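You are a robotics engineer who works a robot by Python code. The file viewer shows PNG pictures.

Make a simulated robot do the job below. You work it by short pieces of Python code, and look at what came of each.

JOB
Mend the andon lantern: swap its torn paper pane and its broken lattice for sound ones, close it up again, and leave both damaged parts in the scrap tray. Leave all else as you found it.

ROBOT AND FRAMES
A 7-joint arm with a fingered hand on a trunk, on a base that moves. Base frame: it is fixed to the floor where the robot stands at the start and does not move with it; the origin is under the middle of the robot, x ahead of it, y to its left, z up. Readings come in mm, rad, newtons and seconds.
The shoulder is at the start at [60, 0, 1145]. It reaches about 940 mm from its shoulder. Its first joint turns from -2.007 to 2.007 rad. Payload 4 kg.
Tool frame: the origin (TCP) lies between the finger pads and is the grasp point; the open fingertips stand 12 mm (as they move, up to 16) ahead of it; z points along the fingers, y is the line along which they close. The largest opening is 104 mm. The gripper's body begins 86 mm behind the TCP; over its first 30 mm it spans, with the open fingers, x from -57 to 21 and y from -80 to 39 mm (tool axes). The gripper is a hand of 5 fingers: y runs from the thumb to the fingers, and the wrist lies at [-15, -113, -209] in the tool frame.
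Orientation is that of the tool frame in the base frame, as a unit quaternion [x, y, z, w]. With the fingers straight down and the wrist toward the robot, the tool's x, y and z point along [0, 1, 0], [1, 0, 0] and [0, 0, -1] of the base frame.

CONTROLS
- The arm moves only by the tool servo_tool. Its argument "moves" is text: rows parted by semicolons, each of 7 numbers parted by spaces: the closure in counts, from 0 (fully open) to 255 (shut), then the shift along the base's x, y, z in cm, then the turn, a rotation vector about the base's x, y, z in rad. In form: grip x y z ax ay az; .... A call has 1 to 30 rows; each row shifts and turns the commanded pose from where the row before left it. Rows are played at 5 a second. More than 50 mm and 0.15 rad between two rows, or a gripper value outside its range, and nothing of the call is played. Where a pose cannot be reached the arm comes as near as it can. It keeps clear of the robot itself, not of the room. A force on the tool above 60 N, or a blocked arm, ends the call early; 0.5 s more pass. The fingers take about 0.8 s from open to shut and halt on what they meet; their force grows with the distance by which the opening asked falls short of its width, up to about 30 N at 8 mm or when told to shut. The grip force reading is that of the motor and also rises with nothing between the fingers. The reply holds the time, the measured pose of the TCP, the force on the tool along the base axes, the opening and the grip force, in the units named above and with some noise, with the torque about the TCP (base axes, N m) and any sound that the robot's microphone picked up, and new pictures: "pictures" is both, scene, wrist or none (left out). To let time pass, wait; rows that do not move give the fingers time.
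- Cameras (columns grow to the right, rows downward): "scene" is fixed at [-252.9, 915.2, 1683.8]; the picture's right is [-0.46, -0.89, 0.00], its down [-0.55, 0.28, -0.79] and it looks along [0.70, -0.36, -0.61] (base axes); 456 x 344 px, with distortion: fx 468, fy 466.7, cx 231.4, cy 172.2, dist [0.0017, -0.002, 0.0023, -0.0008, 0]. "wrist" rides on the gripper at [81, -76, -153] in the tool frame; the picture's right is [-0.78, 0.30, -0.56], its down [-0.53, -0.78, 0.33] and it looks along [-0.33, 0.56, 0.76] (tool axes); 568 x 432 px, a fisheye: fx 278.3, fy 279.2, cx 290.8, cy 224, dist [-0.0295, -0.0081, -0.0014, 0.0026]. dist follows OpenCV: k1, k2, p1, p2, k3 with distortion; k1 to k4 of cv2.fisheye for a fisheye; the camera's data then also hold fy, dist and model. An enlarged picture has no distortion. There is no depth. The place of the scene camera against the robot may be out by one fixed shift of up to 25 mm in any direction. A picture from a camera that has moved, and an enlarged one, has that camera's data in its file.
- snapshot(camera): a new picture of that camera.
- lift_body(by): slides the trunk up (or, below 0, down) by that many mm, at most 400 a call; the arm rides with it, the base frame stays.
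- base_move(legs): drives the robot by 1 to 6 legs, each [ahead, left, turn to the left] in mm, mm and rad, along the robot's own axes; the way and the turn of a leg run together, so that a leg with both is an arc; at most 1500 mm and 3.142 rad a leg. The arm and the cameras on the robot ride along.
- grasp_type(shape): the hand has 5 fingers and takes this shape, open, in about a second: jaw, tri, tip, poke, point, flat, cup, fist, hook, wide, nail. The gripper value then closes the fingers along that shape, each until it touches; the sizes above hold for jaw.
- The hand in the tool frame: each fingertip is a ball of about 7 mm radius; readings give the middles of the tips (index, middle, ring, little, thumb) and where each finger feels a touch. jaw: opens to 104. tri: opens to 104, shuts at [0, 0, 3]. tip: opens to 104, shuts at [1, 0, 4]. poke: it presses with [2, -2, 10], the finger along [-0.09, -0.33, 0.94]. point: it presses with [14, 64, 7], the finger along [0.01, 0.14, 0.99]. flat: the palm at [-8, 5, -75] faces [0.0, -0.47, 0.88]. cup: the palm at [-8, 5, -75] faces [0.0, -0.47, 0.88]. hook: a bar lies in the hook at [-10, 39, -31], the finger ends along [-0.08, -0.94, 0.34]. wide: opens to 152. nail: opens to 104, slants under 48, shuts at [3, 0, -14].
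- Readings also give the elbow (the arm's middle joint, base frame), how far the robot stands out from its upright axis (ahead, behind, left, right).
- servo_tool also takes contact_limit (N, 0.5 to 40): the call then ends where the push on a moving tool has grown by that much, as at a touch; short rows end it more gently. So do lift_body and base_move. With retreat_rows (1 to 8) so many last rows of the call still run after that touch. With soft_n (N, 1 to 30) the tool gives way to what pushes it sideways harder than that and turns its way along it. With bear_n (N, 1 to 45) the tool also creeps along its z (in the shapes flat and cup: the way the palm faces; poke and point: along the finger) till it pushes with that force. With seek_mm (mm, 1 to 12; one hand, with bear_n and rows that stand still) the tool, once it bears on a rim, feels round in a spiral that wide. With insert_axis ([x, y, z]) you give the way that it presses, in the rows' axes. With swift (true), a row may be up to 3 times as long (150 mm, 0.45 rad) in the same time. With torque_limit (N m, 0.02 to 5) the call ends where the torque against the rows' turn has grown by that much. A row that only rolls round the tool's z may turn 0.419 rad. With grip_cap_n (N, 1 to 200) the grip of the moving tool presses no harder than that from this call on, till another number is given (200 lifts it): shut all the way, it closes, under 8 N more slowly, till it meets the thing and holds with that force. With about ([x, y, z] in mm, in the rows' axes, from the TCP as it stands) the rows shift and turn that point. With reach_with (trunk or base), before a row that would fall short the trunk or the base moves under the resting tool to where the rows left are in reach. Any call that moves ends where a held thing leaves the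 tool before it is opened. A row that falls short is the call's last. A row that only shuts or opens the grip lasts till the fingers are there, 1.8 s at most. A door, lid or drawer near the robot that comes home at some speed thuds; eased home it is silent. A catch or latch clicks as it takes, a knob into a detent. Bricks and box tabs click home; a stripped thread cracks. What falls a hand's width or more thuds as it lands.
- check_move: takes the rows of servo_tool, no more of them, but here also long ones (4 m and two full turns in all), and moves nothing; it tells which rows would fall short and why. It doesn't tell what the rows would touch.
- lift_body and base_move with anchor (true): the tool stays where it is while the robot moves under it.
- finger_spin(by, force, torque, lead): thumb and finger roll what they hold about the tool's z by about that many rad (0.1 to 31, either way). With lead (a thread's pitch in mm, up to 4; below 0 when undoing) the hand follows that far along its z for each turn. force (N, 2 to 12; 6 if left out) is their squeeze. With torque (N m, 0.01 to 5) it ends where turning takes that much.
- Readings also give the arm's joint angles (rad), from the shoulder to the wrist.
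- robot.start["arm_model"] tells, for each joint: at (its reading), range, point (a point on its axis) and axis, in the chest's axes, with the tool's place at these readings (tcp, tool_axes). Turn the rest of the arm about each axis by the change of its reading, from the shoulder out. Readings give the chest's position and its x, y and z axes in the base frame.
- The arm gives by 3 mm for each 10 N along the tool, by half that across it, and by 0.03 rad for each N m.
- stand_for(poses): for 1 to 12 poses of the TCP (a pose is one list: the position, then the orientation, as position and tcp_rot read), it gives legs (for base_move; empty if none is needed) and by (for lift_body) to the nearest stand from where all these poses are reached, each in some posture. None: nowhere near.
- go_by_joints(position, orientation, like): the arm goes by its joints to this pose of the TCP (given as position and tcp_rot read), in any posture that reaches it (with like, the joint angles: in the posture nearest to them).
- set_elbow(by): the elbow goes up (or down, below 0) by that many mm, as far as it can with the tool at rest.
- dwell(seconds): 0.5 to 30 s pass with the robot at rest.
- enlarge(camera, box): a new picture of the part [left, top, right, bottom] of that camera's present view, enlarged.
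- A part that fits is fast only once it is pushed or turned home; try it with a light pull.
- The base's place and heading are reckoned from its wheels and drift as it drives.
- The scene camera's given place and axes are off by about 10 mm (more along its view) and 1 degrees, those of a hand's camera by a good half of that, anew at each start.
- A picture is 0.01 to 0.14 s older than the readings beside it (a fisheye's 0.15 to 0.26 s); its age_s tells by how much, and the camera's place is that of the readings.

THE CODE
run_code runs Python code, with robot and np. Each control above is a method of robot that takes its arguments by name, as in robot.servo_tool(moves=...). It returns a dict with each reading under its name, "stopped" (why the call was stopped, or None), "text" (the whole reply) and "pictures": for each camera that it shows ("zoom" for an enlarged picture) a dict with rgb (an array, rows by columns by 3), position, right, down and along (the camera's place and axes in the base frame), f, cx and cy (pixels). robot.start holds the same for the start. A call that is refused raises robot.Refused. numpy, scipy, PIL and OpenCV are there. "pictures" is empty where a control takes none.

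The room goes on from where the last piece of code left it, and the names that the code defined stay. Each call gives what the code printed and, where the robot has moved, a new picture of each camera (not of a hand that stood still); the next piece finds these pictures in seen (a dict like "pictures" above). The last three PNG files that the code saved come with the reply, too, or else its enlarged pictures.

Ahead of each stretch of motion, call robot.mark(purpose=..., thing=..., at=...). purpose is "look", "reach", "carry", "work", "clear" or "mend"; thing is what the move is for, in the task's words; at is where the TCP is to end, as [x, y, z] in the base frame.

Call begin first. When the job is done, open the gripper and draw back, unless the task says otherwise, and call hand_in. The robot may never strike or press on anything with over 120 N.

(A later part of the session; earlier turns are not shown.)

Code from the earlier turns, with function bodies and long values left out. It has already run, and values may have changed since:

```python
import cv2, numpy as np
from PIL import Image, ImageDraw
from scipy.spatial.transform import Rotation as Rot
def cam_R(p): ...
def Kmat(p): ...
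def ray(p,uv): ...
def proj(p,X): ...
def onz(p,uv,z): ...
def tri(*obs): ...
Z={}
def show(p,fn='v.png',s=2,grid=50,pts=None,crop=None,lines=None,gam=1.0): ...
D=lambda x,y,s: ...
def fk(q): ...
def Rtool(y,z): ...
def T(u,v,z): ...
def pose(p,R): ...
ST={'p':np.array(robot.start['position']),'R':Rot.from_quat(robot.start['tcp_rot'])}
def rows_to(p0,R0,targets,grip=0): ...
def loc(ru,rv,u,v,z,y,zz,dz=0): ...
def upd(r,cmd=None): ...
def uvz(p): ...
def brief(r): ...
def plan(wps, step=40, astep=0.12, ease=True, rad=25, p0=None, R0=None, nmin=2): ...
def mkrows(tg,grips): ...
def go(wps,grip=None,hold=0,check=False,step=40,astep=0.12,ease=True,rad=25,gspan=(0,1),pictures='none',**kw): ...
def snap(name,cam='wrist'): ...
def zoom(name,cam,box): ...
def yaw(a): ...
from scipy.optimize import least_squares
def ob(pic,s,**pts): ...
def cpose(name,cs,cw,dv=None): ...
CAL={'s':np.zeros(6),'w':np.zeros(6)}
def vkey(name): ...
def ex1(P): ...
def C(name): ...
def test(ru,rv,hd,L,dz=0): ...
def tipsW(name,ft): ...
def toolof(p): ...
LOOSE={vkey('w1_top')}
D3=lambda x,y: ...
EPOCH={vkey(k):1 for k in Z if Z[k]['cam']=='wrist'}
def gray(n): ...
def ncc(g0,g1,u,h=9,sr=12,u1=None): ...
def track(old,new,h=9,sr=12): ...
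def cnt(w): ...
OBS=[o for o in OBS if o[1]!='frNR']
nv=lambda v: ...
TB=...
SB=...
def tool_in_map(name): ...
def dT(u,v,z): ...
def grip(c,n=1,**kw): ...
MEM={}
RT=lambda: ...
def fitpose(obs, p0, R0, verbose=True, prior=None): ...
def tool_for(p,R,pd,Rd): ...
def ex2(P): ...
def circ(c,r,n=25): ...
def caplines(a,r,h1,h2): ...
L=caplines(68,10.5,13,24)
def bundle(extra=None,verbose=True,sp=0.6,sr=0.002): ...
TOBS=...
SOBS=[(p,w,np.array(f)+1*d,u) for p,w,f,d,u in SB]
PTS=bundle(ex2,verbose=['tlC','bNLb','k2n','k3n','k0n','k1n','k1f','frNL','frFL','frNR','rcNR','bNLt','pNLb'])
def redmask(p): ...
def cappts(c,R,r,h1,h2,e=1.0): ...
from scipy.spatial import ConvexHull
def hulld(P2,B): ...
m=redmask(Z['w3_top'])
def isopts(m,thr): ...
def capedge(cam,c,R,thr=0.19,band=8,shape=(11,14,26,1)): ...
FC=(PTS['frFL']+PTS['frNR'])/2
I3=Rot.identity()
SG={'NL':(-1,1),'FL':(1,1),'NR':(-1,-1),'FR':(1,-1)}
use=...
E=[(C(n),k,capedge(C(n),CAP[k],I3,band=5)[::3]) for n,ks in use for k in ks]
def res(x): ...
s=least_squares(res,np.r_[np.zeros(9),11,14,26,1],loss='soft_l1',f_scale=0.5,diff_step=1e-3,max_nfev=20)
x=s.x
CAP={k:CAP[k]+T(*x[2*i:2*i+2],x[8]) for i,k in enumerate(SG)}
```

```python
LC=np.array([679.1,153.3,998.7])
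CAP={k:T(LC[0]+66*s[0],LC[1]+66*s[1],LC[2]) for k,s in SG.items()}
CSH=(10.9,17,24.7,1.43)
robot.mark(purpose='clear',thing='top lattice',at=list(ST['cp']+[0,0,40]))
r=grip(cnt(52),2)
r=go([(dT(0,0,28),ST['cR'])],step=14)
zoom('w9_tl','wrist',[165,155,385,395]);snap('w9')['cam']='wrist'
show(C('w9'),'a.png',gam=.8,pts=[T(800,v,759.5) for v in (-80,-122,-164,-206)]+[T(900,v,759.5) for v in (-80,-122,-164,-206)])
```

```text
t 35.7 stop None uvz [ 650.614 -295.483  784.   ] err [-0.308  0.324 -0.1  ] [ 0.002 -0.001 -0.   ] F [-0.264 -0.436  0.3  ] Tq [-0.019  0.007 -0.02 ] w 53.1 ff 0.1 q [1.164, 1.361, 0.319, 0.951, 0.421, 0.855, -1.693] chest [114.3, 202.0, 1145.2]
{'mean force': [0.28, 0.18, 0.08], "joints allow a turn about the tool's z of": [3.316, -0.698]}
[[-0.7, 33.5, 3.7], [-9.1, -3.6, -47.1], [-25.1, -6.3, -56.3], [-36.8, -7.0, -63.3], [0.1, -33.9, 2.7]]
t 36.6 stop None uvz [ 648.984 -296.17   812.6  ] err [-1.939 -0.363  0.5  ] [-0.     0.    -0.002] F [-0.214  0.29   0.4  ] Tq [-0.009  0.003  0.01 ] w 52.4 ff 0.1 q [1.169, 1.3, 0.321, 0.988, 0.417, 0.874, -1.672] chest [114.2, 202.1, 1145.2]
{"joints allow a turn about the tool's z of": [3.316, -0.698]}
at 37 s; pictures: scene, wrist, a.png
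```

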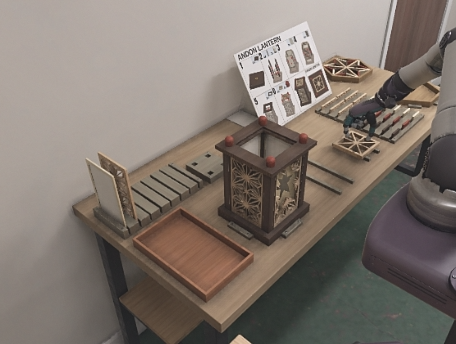

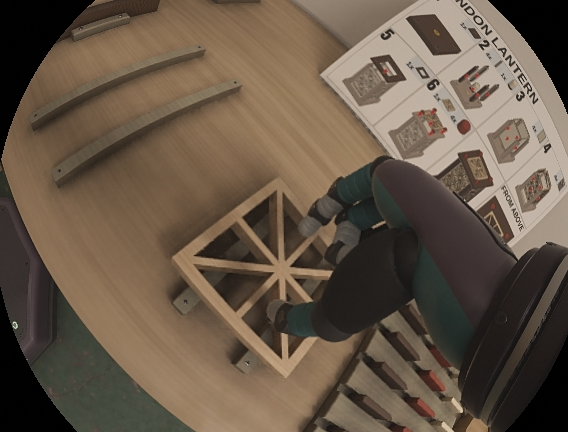

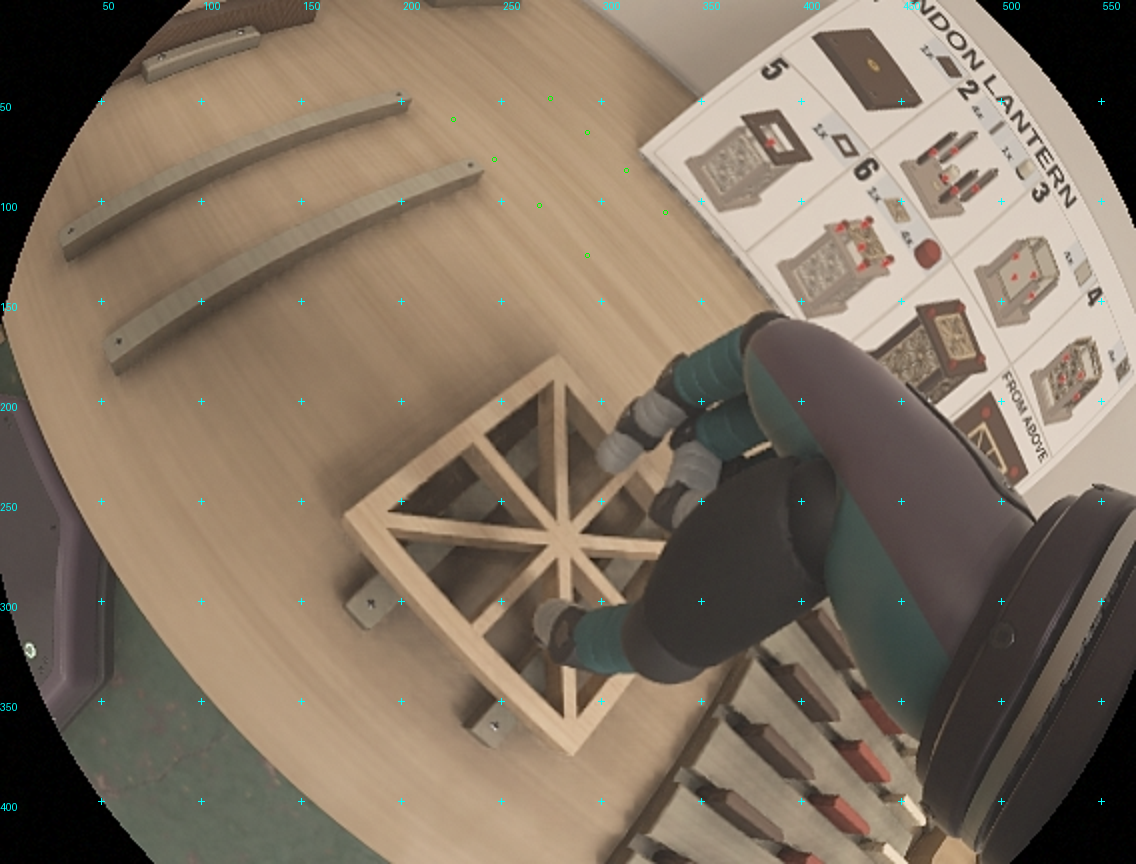

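```python
robot.mark(purpose='reach',thing='near right cap',at=list(CAP['NR']+[0,0,14]))
r=robot.grasp_type(shape='tri');upd(r,(ST['cp'],ST['cR']));ST['grip']=0;print(r['fingertips'])
RC=yaw(35)
W=[(T(640,-250,900),yaw(25)),(T(620,-10,1070),RC),(CAP['NR']+[0,0,72],RC),(CAP['NR']+[0,0,44],RC)]
go(W,check=True)
r=go(W,grip=cnt(42),gspan=(0,0.7),rad=50,hold=2);print(r['fingertips'])
def look(name,X,hw=70,hs=40,gam=.8,pts=None,lines=None,s=1.7,only=None):
    out=[]
    if only!='s':
        w=snap('tmpw');w['cam']='wrist';u=proj(C('tmpw'),X);u=np.clip(u,[hw,hw],[568-hw,432-hw])
        zoom(name+'w','wrist',[u[0]-hw,u[1]-hw,u[0]+hw,u[1]+hw]);show(C(name+'w'),'a.png',s=s,gam=gam,pts=pts,lines=lines)
    if only!='w':
        u=proj(C('S0'),X);zoom(name+'s','scene',[u[0]-hs,u[1]-hs*.755,u[0]+hs,u[1]+hs*.755]);show(C(name+'s'),'b.png',s=2,gam=gam,pts=pts,lines=lines)
def tips(): 
    snap('tmpw');Z['tmpw']['cam']='wrist';return tipsW('tmpw',ST['r']['fingertips'])
def tcam(): 
    snap('tmpw');Z['tmpw']['cam']='wrist';t,R=toolof(Z['tmpw']);return t,Rot.from_matrix(R)
look('c1',CAP['NR']+[0,0,25],pts=tips(),lines=[circ(CAP['NR'],10.9),circ(CAP['NR']+[0,0,17],10.9)]);print(uvz(tcam()[0]))
```

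```text
[[8.1, 59.2, 2.7], [-10.6, 55.6, 4.3], [-25.1, -6.3, -56.3], [-34.9, -9.3, -62.1], [0.4, -59.1, 2.1]]
15 rows: every row is in reach
t 41.8 stop None uvz [ 612.308   87.717 1042.4  ] err [-0.792  0.417 -0.3  ] [ 0.001  0.004 -0.   ] F [ 0.786 -0.178  0.   ] Tq [-0.007 -0.019 -0.01 ] w 42.2 ff 0.0 q [1.122, 0.25, 0.731, 2.117, 0.707, 0.611, -1.585] chest [114.5, 204.3, 1145.5]
{'mean force': [-0.09, -0.18, -0.25], "joints allow a turn about the tool's z of": [0.524, -3.142]}
[[8.9, 27.7, 3.7], [-9.2, 27.9, 4.0], [-25.1, -6.5, -54.9], [-35.4, -7.6, -62.6], [0.5, -28.8, 3.3]]
[ 613.082   85.755 1042.654]
at 42 s; pictures: scene, wrist, a.png, b.png
```

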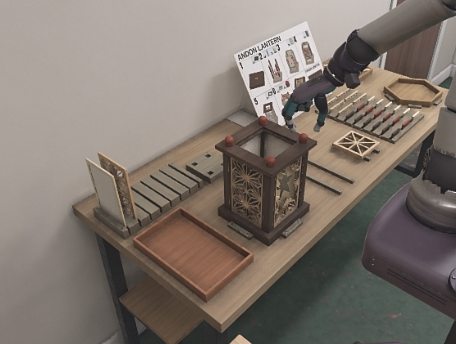

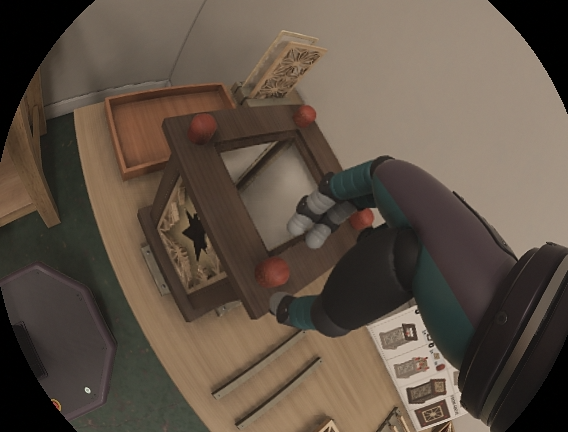

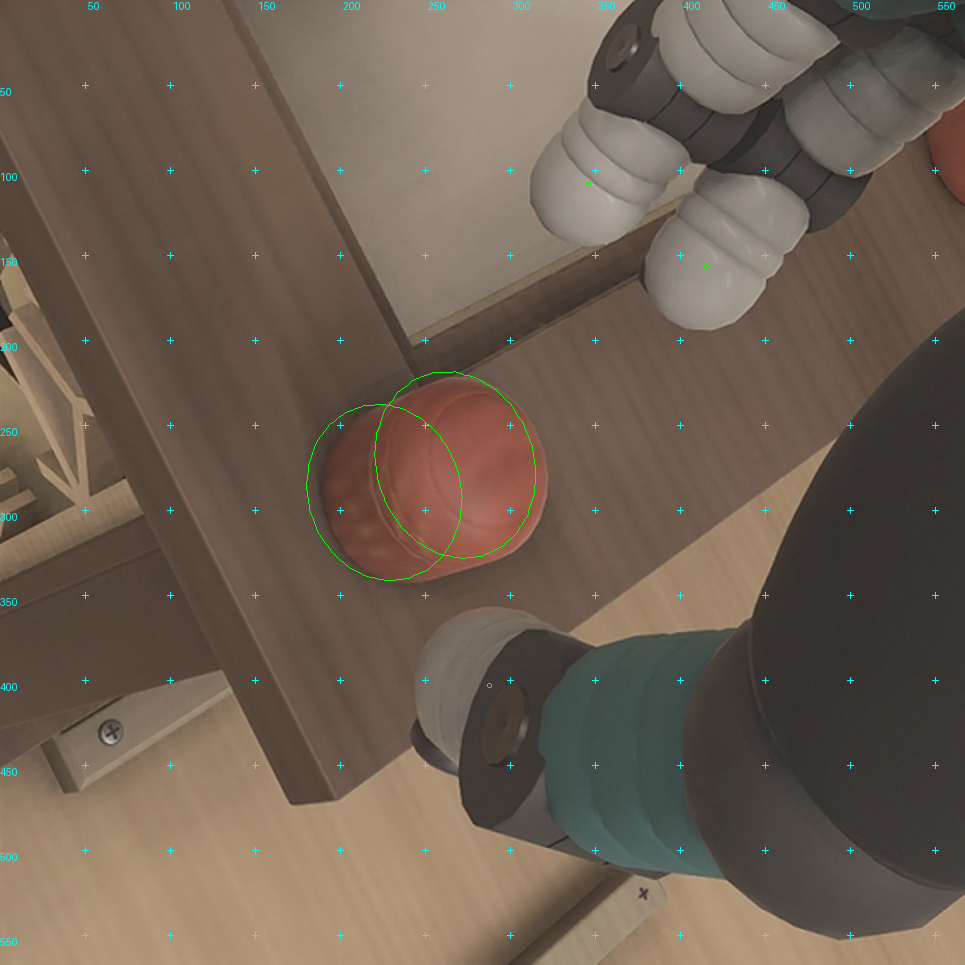

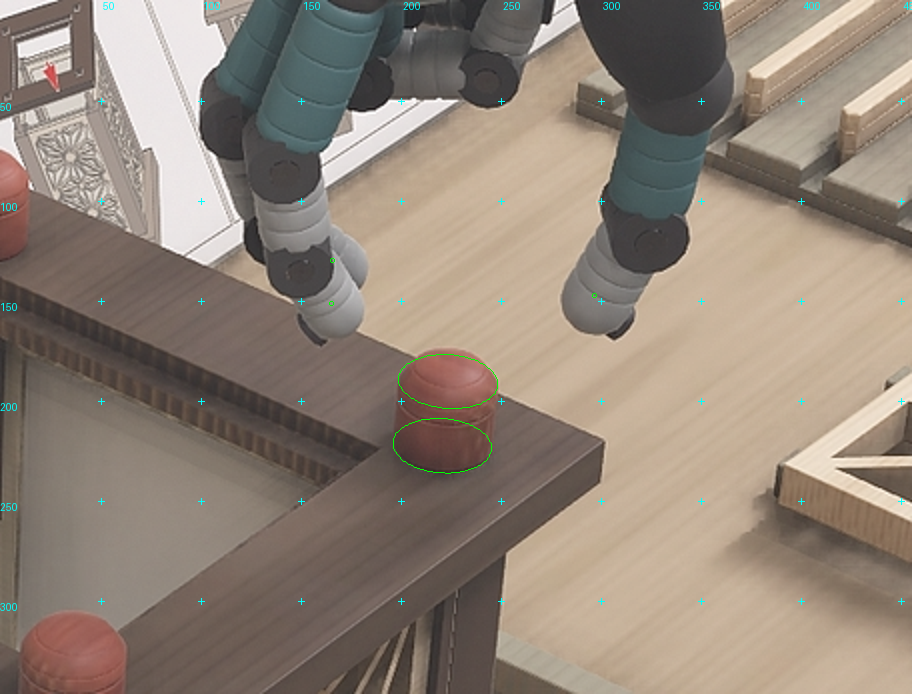

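```python
def fitcap(cams,c0,free='xy',R0=None,band=12,verbose=True,draw=True,thr=0.19):
    R0=I3 if R0 is None else R0
    def mk(x):
        d=np.r_[x,np.zeros(5-len(x))]; return c0+T(*d[:3]),Rot.from_rotvec(T(d[3],d[4],0))*R0
    x=np.zeros({'xy':2,'xyz':3,'all':5}[free])
    for bd,fs in [(band,2),(band/2,0.7),(band/4,0.4)]:
        E=[(c,capedge(c,*mk(x),thr=thr,band=bd,shape=CSH)[::2]) for c in cams]
        def res(x):
            cc,R=mk(x);return np.concatenate([hulld(proj(c,cappts(cc,R,*CSH)),B) for c,B in E])
        s=least_squares(res,x,loss='cauchy',f_scale=fs,x_scale=[1,1,1,.05,.05][:len(x)],max_nfev=30);x=s.x
    cc,R=mk(x)
    if verbose: print('cap',uvz(cc),'tilt',np.degrees(uvz(R.apply([0,0,1]))[:2]),'n',len(s.fun),'med',np.median(np.abs(s.fun)))
    return cc,R
c,_=fitcap([C('c1w')],CAP['NR'],band=20);fitcap([C('c1s')],CAP['NR'])
t,Rn=tcam()
tgt=c+[0,0,15]+RC.apply([0,-0.7,0]);d=tgt-t;print(uvz(d))
r=go([(ST['cp']+d*[1,1,0.4],RC),(ST['cp']+d,RC)],step=10,rad=5)
r=go([(ST['cp'],RC)],grip=cnt(30))
r=grip(255,3,grip_cap_n=9)
look('c2',CAP['NR']+[0,0,15],pts=tips(),lines=[circ(CAP['NR'],10.9),circ(CAP['NR']+[0,0,17],10.9)]);print(uvz(tcam()[0]))
```

```text
cap [614.911  85.795 998.7  ] tilt [0. 0.] n 251 med 0.2707932579713628
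cap [613.881  84.253 998.7  ] tilt [0. 0.] n 72 med 0.9323452365536866
[  1.256  -0.362 -28.954]
t 43.0 stop None uvz [ 614.181   86.721 1012.9  ] err [-0.175 -0.217 -0.846] [ 0.001  0.004 -0.   ] F [0.162 0.154 0.3  ] Tq [ 0.032 -0.001  0.01 ] w 42.2 ff 0.0 q [1.107, 0.342, 0.73, 2.14, 0.712, 0.511, -1.639] chest [114.6, 204.2, 1145.5]
{"joints allow a turn about the tool's z of": [0.698, -3.142]}
t 44.5 stop None uvz [ 614.121   86.849 1012.9  ] err [-0.235 -0.089 -0.846] [ 0.001  0.004 -0.   ] F [-1.016 -0.165  0.   ] Tq [-0.029 -0.021 -0.01 ] w 28.5 ff 0.0 q [1.107, 0.342, 0.73, 2.142, 0.712, 0.511, -1.639] chest [114.5, 204.2, 1145.5]
{'mean force': [-0.12, -0.18, -0.04], "joints allow a turn about the tool's z of": [0.698, -3.142]}
t 46.2 stop None uvz [ 614.155   86.943 1012.8  ] err [-0.201  0.005 -0.946] [ 0.001  0.004 -0.   ] F [-0.481  1.024  0.6  ] Tq [ 0.044 -0.026 -0.01 ] w 11.9 ff 7.5 q [1.108, 0.344, 0.731, 2.142, 0.714, 0.51, -1.641] chest [114.6, 204.2, 1145.5]
{'mean force': [0.15, 0.4, 0.35], 'touch': [[7.2, 9.4, 6.4], [-4.2, 8.7, 4.1], None, None, [-1.5, -11.0, 2.4]], "joints allow a turn about the tool's z of": [0.698, -3.142]}
[[10.1, 12.5, 4.5], [-8.5, 12.4, 3.9], [-25.7, -7.0, -61.0], [-35.6, -8.4, -67.0], [0.2, -16.2, 3.8]]
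[ 613.741   86.648 1012.929]
at 46 s; pictures: scene, wrist, a.png, b.png
```

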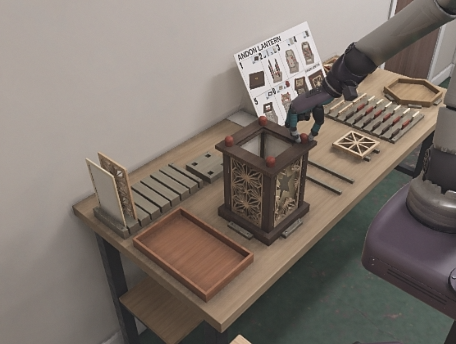

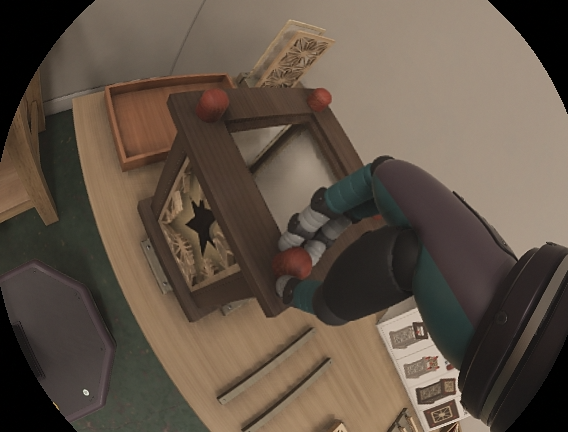

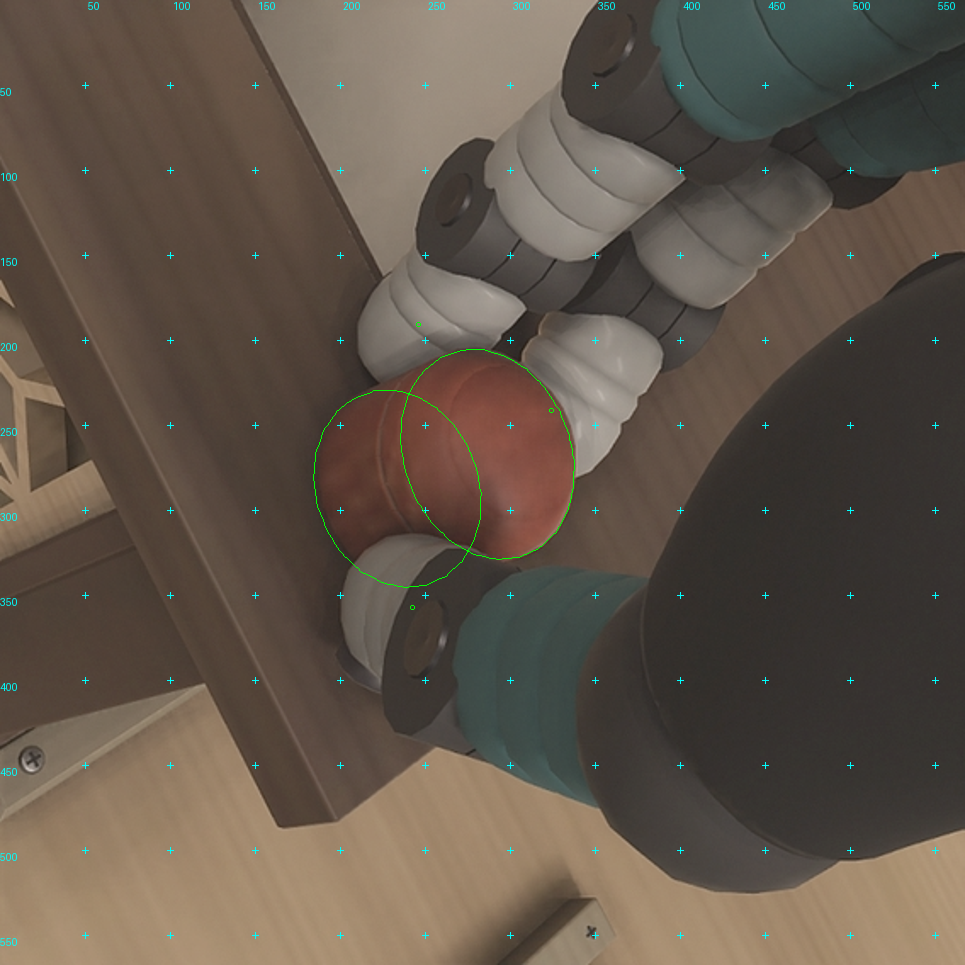

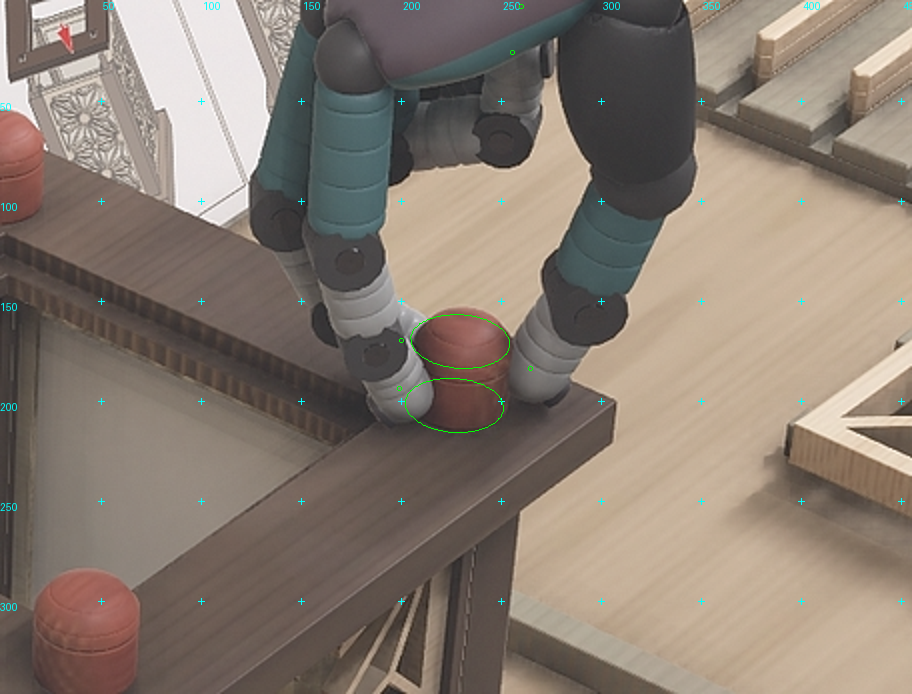

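```python
MEM['NR_pick']=(ST['cp'].copy(),ST['cR'],ST['p'].copy(),tcam())
PARK={k:T(815,v,759.5) for k,v in zip(['NR','FR','NL','FL'],[-80,-122,-164,-206])}
robot.mark(purpose='carry',thing='near right cap, to the table',at=list(PARK['NR']+[0,0,14]))
r=go([(dT(0,0,34),RC)],step=5,contact_limit=7,hold=2);print(r['fingertips'])
look('c3',CAP['NR']+[0,0,25],pts=tips(),lines=[circ(CAP['NR'],10.9)]);print(uvz(tcam()[0]))
```

```text
t 48.5 stop None uvz [ 614.113   86.533 1049.4  ] err [-0.243 -0.405  1.654] [-0.001  0.004 -0.   ] F [ 0.368 -0.452 -0.7  ] Tq [ 0.034 -0.023  0.02 ] w 11.9 ff 8.7 q [1.121, 0.239, 0.726, 2.108, 0.703, 0.628, -1.573] chest [114.5, 204.3, 1145.5]
{'mean force': [-0.29, -0.07, 0.25], 'touch': [[6.8, 9.2, 3.9], [-4.5, 8.5, 3.7], None, None, [-1.4, -10.2, 3.6]], "joints allow a turn about the tool's z of": [0.524, -3.142], 'heard': 'pop'}
[[9.3, 12.6, 4.9], [-8.9, 11.8, 2.9], [-24.6, -4.2, -64.9], [-36.6, -5.1, -70.2], [0.2, -16.2, 3.8]]
[ 613.364   85.104 1047.198]
at 49 s; pictures: scene, wrist, a.png, b.png
```

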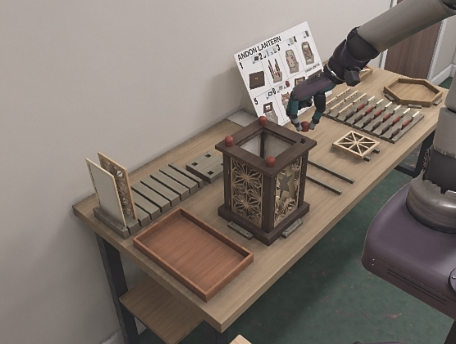

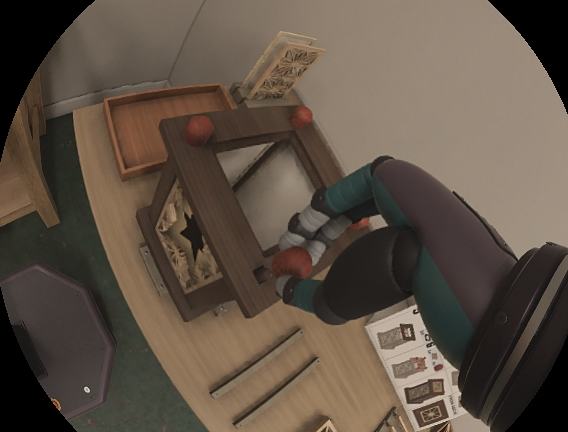

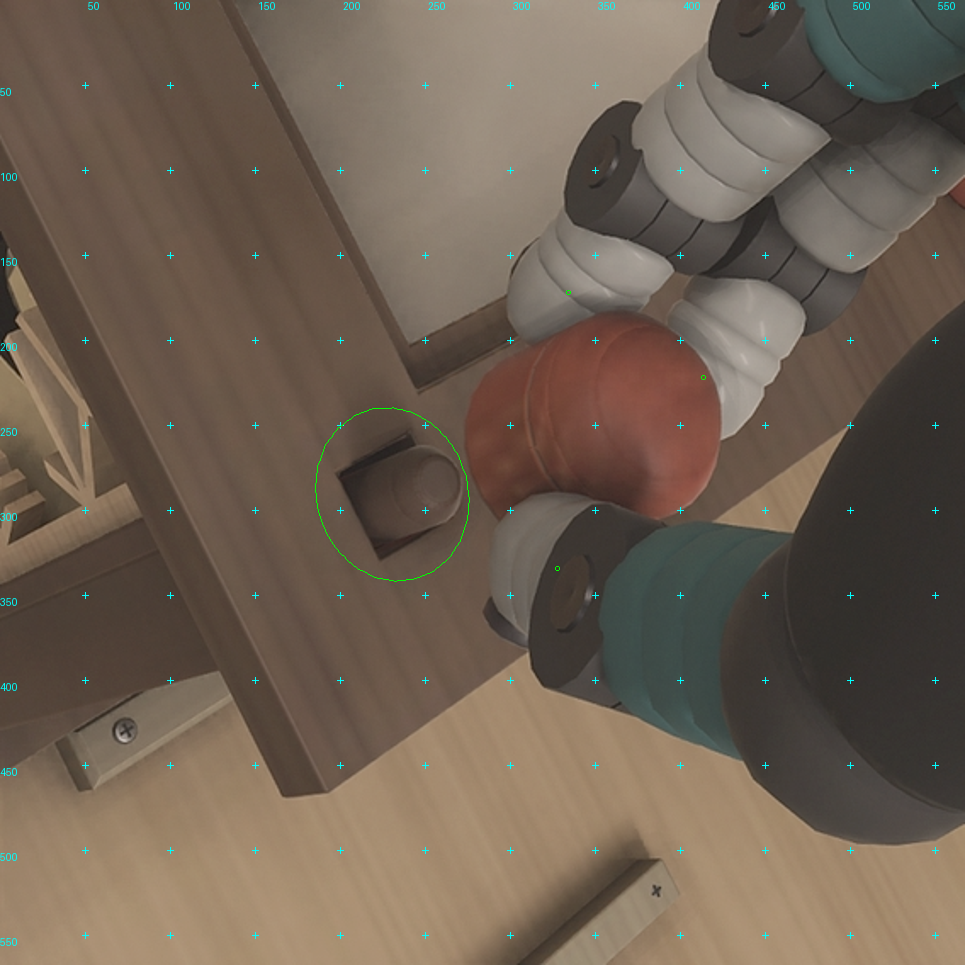

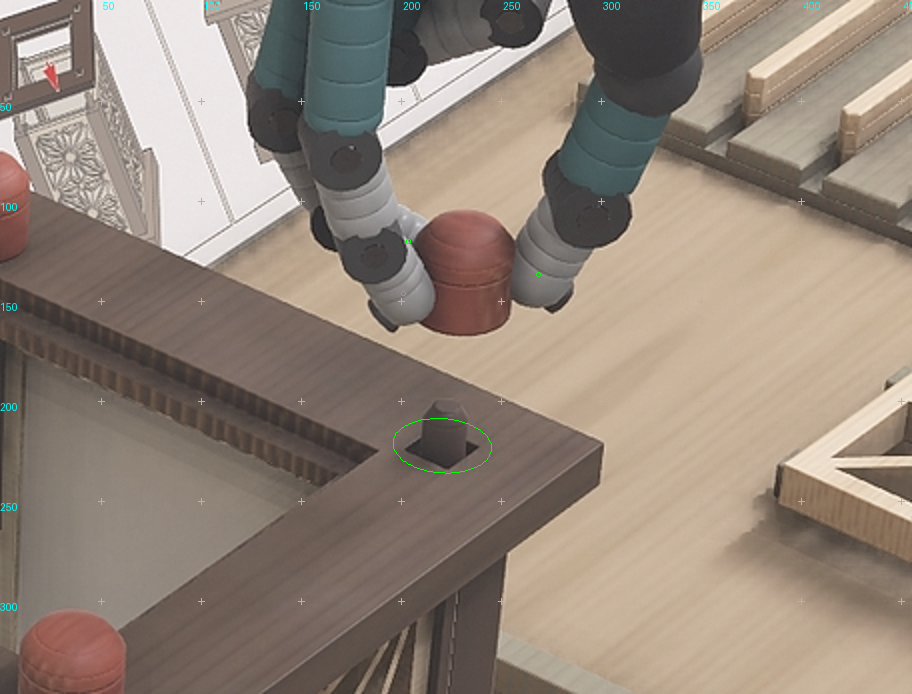

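```python
t,Rn=tcam()
c0=t+[0,0,-14.3]
fitcap([C('c3w')],c0,'all');c,Rc=fitcap([C('c3w'),C('c3s')],c0,'all')
print('in tool',Rn.inv().apply(c-t))
def capline(c,R): return [[c+R.apply([10.9*np.cos(a),10.9*np.sin(a),z]) for a in np.linspace(0,6.2832,25)] for z in (0,14.5)]
show(C('c3w'),'a.png',s=1.5,lines=capline(c,Rc),gam=.8);show(C('c3s'),'b.png',lines=capline(c,Rc),gam=.8)
```

```text
cap [ 615.268   85.557 1030.748] tilt [-3.35  -0.116] n 230 med 0.3515439200107835
cap [ 614.528   85.671 1032.712] tilt [-8.466  0.188] n 288 med 0.4719940961047797
in tool [-0.217  1.319 14.482]
at 49 s; pictures: a.png, b.png
```

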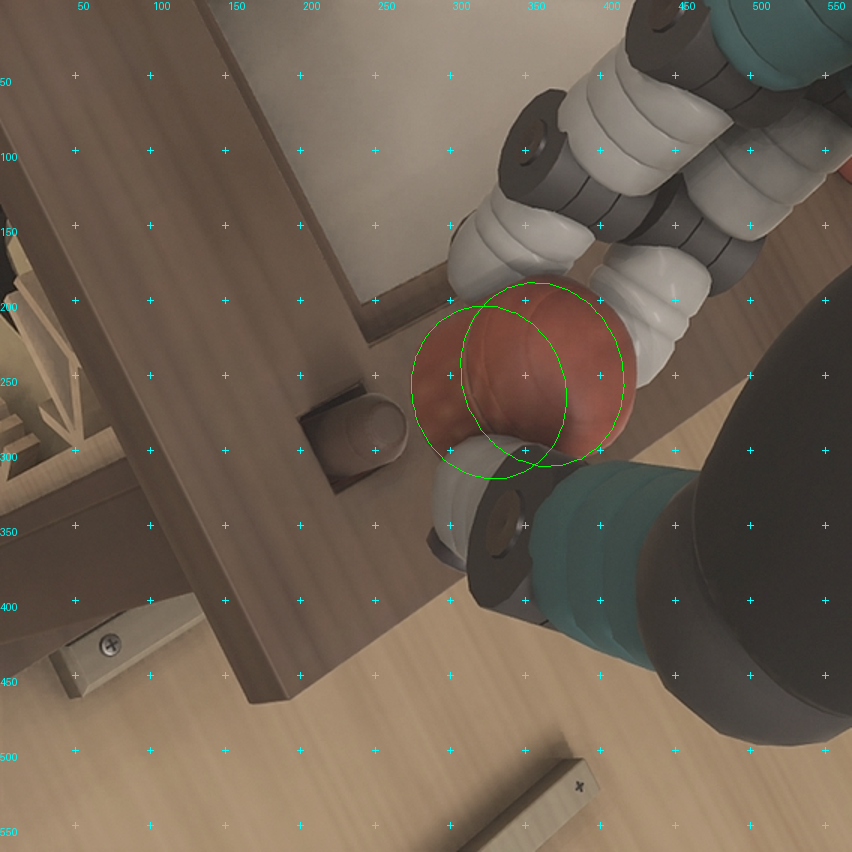

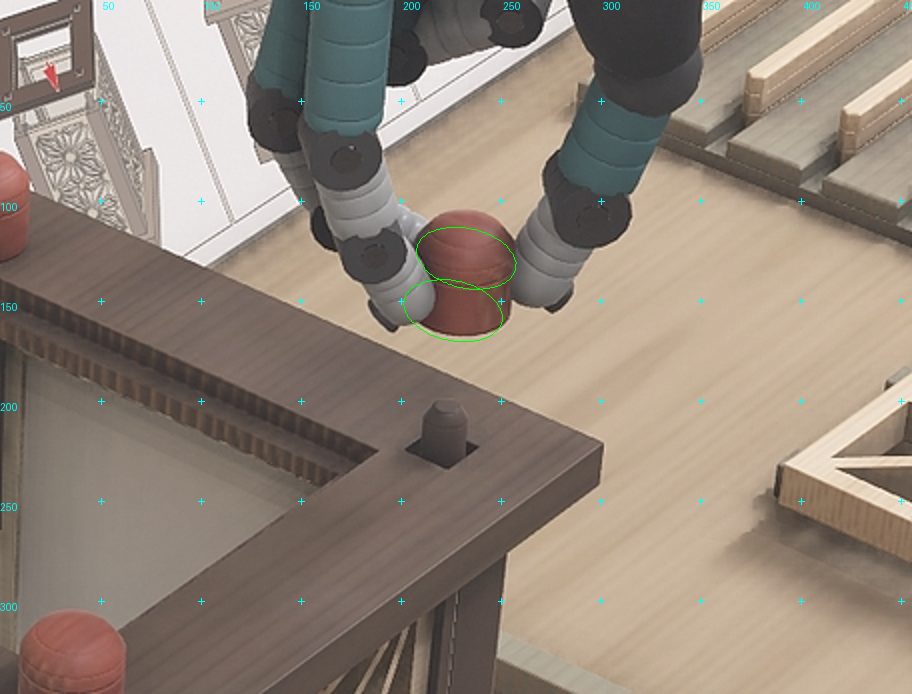

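```python
RP=yaw(10)
def carry_to_park(k,via):
    pp=PARK[k]
    W=via+[(pp+T(-25,10,190),RP),(pp+[0,0,70],RP),(pp+[0,0,24],RP)]
    r=go(W,check=True)
    assert 'every row' in r['text']
    r=go(W,rad=50)
    assert r['stopped'] is None
    r=go([(pp+[0,0,10],RP)],step=4,ease=False,contact_limit=2)
    print(r['fingertips'])
    MEM[k+'_park']=(ST['cp'].copy(),ST['cR'],ST['p'].copy(),tcam())
    return r
r=carry_to_park('NR',[(T(650,10,1050),yaw(30))])
look('c4',PARK['NR']+[0,0,12],lines=[circ(PARK['NR'],10.9)]);print(uvz(tcam()[0]))
```

```text
13 rows: every row is in reach
t 52.4 stop None uvz [814.4   -78.093 782.4  ] err [-0.6    1.907 -1.1  ] [ 0.003  0.001 -0.005] F [ 0.128  0.06  -0.2  ] Tq [ 0.028 -0.01   0.01 ] w 11.1 ff 8.8 q [0.789, 1.253, 0.435, 1.295, 0.417, 0.209, -1.293] chest [115.2, 203.1, 1144.4]
{'touch': [[6.6, 8.4, 5.1], [-5.3, 8.9, 3.7], None, None, [0.8, -10.1, 2.8]], "joints allow a turn about the tool's z of": [0.873, -1.396]}
t 53.9 stop stopped in row 4: the force on the tool changed by as much as was asked; the commanded pose now lies on the row's line, as far along as the tool got uvz [814.489 -79.614 773.1  ] err [0. 0. 0.] [0. 0. 0.] F [0.11  0.598 0.9  ] Tq [ 0.018 -0.038 -0.02 ] w 11.0 ff 9.2 q [0.794, 1.281, 0.442, 1.279, 0.41, 0.202, -1.302] chest [115.2, 203.1, 1144.3]
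{'touch': [[7.1, 8.5, 6.0], [-4.0, 8.3, 4.1], None, None, [-1.2, -10.0, 2.6]], "joints allow a turn about the tool's z of": [2.618, -1.222], 'stopped in row 4': "the force on the tool changed by as much as was asked; the commanded pose now lies on the row's line, as far along as the tool got"}
[[9.2, 11.8, 5.1], [-9.5, 11.6, 4.0], [-24.6, -4.2, -64.9], [-36.6, -5.1, -70.2], [0.2, -15.7, 2.7]]
[813.819 -81.343 771.48 ]
at 54 s; pictures: scene, wrist, a.png, b.png
```

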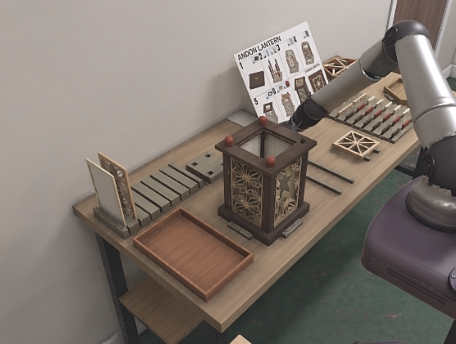

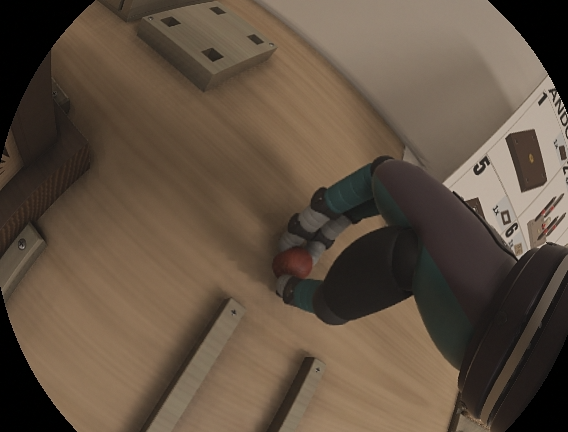

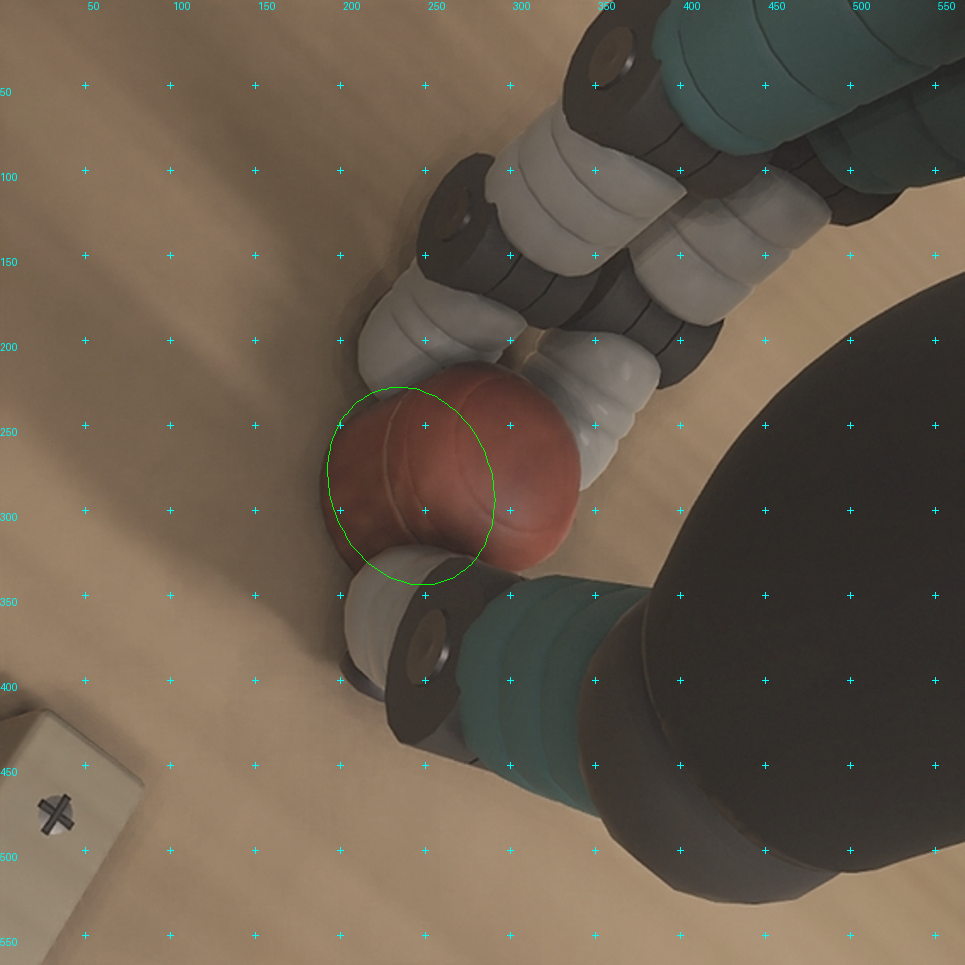

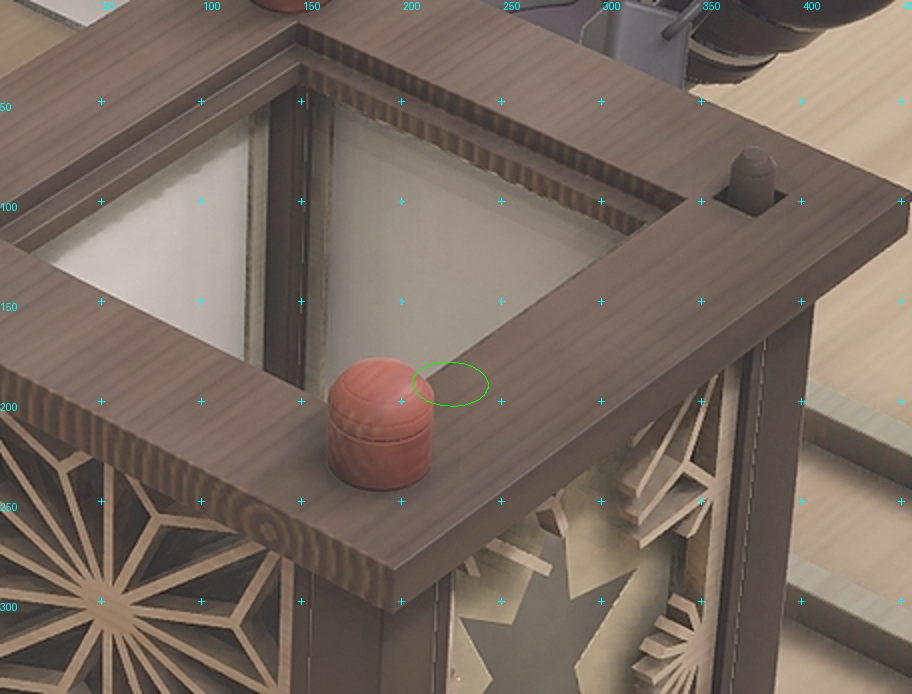

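```python
def release_and_hover(k_next,k_prev):
    robot.mark(purpose='clear',thing='cap on the table',at=list(ST['cp']+[0,0,40]))
    grip(cnt(37),1)
    robot.mark(purpose='reach',thing={'NR':'near right','FR':'far right','NL':'near left','FL':'far left'}[k_next]+' cap',at=list(CAP[k_next]+[0,0,14]))
    cu=uvz(CAP[k_next])
    W=[(dT(0,0,70),RP),(T(780,-70,960),yaw(15)),(T(cu[0]+10,10,1075),RC),(CAP[k_next]+[0,0,74],RC),(CAP[k_next]+[0,0,42],RC)]
    r=go(W,check=True);assert 'every row' in r['text']
    r=go(W,rad=40,hold=2);assert r['stopped'] is None
def pinch_cap(k):
    look('h'+k,CAP[k]+[0,0,20],only='w')
    c,_=fitcap([C('h'+k+'w')],CAP[k],band=20)
    assert np.linalg.norm(c-CAP[k])<4.5
    c=(c*2+CAP[k])/3
    t,Rn=tcam()
    d=c+[0,0,14.6]+RC.apply([0,-0.2,0])-t;print(uvz(d))
    r=go([(ST['cp']+d*[1,1,0.4],RC),(ST['cp']+d,RC)],step=10,rad=5);assert r['stopped'] is None
    r=grip(255,2,grip_cap_n=9)
    MEM[k+'_pick']=(ST['cp'].copy(),ST['cR'],ST['p'].copy(),tcam())
    assert sum(x is not None for x in r['touch'])==3
    robot.mark(purpose='carry',thing='cap, to the table',at=list(PARK[k]+[0,0,14]))
    r=go([(dT(0,0,24),RC)],step=6,contact_limit=7,ease=False);print(r['fingertips'])
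    look('u'+k,CAP[k]+[0,0,22])
    return r
release_and_hover('FR','NR')
r=pinch_cap('FR')
```

```text
t 55.6 stop None uvz [814.719 -79.271 773.2  ] err [0.23  0.342 0.1  ] [0. 0. 0.] F [0.186 1.103 1.2  ] Tq [-0.016 -0.015  0.01 ] w 38.4 ff 0.1 q [0.792, 1.281, 0.44, 1.279, 0.41, 0.201, -1.302] chest [115.2, 203.0, 1144.4]
{'mean force': [0.16, -0.04, 0.3], "joints allow a turn about the tool's z of": [2.618, -1.222]}
[[8.8, 26.4, 4.4], [-9.3, 26.3, 3.7], [-25.6, -7.3, -55.4], [-37.5, -8.8, -63.5], [-0.1, -26.9, 2.4]]
14 rows: every row is in reach
t 59.6 stop None uvz [ 746.752   86.685 1040.8  ] err [ 1.652 -0.615  0.1  ] [-0.004 -0.001 -0.   ] F [-0.026  0.222 -0.6  ] Tq [-0.028  0.01   0.01 ] w 38.4 ff 0.1 q [0.752, 0.546, 0.559, 1.707, 0.41, 0.586, -1.23] chest [115.3, 204.3, 1145.2]
{'mean force': [0.05, -0.15, 0.0], "joints allow a turn about the tool's z of": [3.84, -2.618]}
cap [746.79   84.719 998.7  ] tilt [0. 0.] n 257 med 0.2994758907613573
[ -0.846   0.396 -28.092]
t 60.7 stop None uvz [ 743.717   87.994 1013.1  ] err [-0.538  0.298  0.492] [-0.004 -0.001 -0.   ] F [ 0.06  -0.128  0.1  ] Tq [-0.022 -0.003 -0.04 ] w 38.4 ff 0.1 q [0.757, 0.6, 0.567, 1.733, 0.414, 0.52, -1.269] chest [115.5, 204.3, 1145.2]
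{"joints allow a turn about the tool's z of": [4.014, -2.618]}
t 62.6 stop None uvz [ 743.528   88.062 1013.6  ] err [-0.726  0.366  0.992] [-0.003 -0.003 -0.   ] F [-0.078  0.666  0.   ] Tq [ 0.016  0.015 -0.02 ] w 12.7 ff 7.1 q [0.759, 0.6, 0.567, 1.733, 0.414, 0.52, -1.269] chest [115.3, 204.4, 1145.2]
{'mean force': [-0.01, 0.1, 0.45], 'touch': [[5.3, 9.5, 5.9], [-6.2, 9.0, 3.0], None, None, [-1.5, -11.5, 2.1]], "joints allow a turn about the tool's z of": [4.014, -2.618]}
[[9.5, 12.2, 4.8], [-8.6, 14.2, 3.3], [-25.3, -7.5, -60.2], [-35.5, -7.3, -65.4], [-0.3, -16.9, 4.1]]
t 64.0 stop None uvz [ 744.929   88.407 1035.8  ] err [ 0.674  0.711 -0.808] [-0.002  0.001  0.002] F [0.538 0.018 0.1  ] Tq [-0.044 -0.005 -0.01 ] w 14.0 ff 8.9 q [0.756, 0.552, 0.564, 1.716, 0.41, 0.574, -1.236] chest [115.2, 204.4, 1145.2]
{'touch': [[6.9, 7.4, 3.5], [-4.7, 10.5, 4.3], None, None, [-2.6, -10.6, 1.5]], "joints allow a turn about the tool's z of": [4.014, -2.618], 'heard': 'pop'}
[[10.7, 10.8, 4.0], [-9.1, 12.5, 3.4], [-25.7, -4.6, -66.3], [-37.7, -5.0, -71.6], [-2.3, -15.0, 1.9]]
at 64 s; pictures: scene, wrist, a.png, b.png
```

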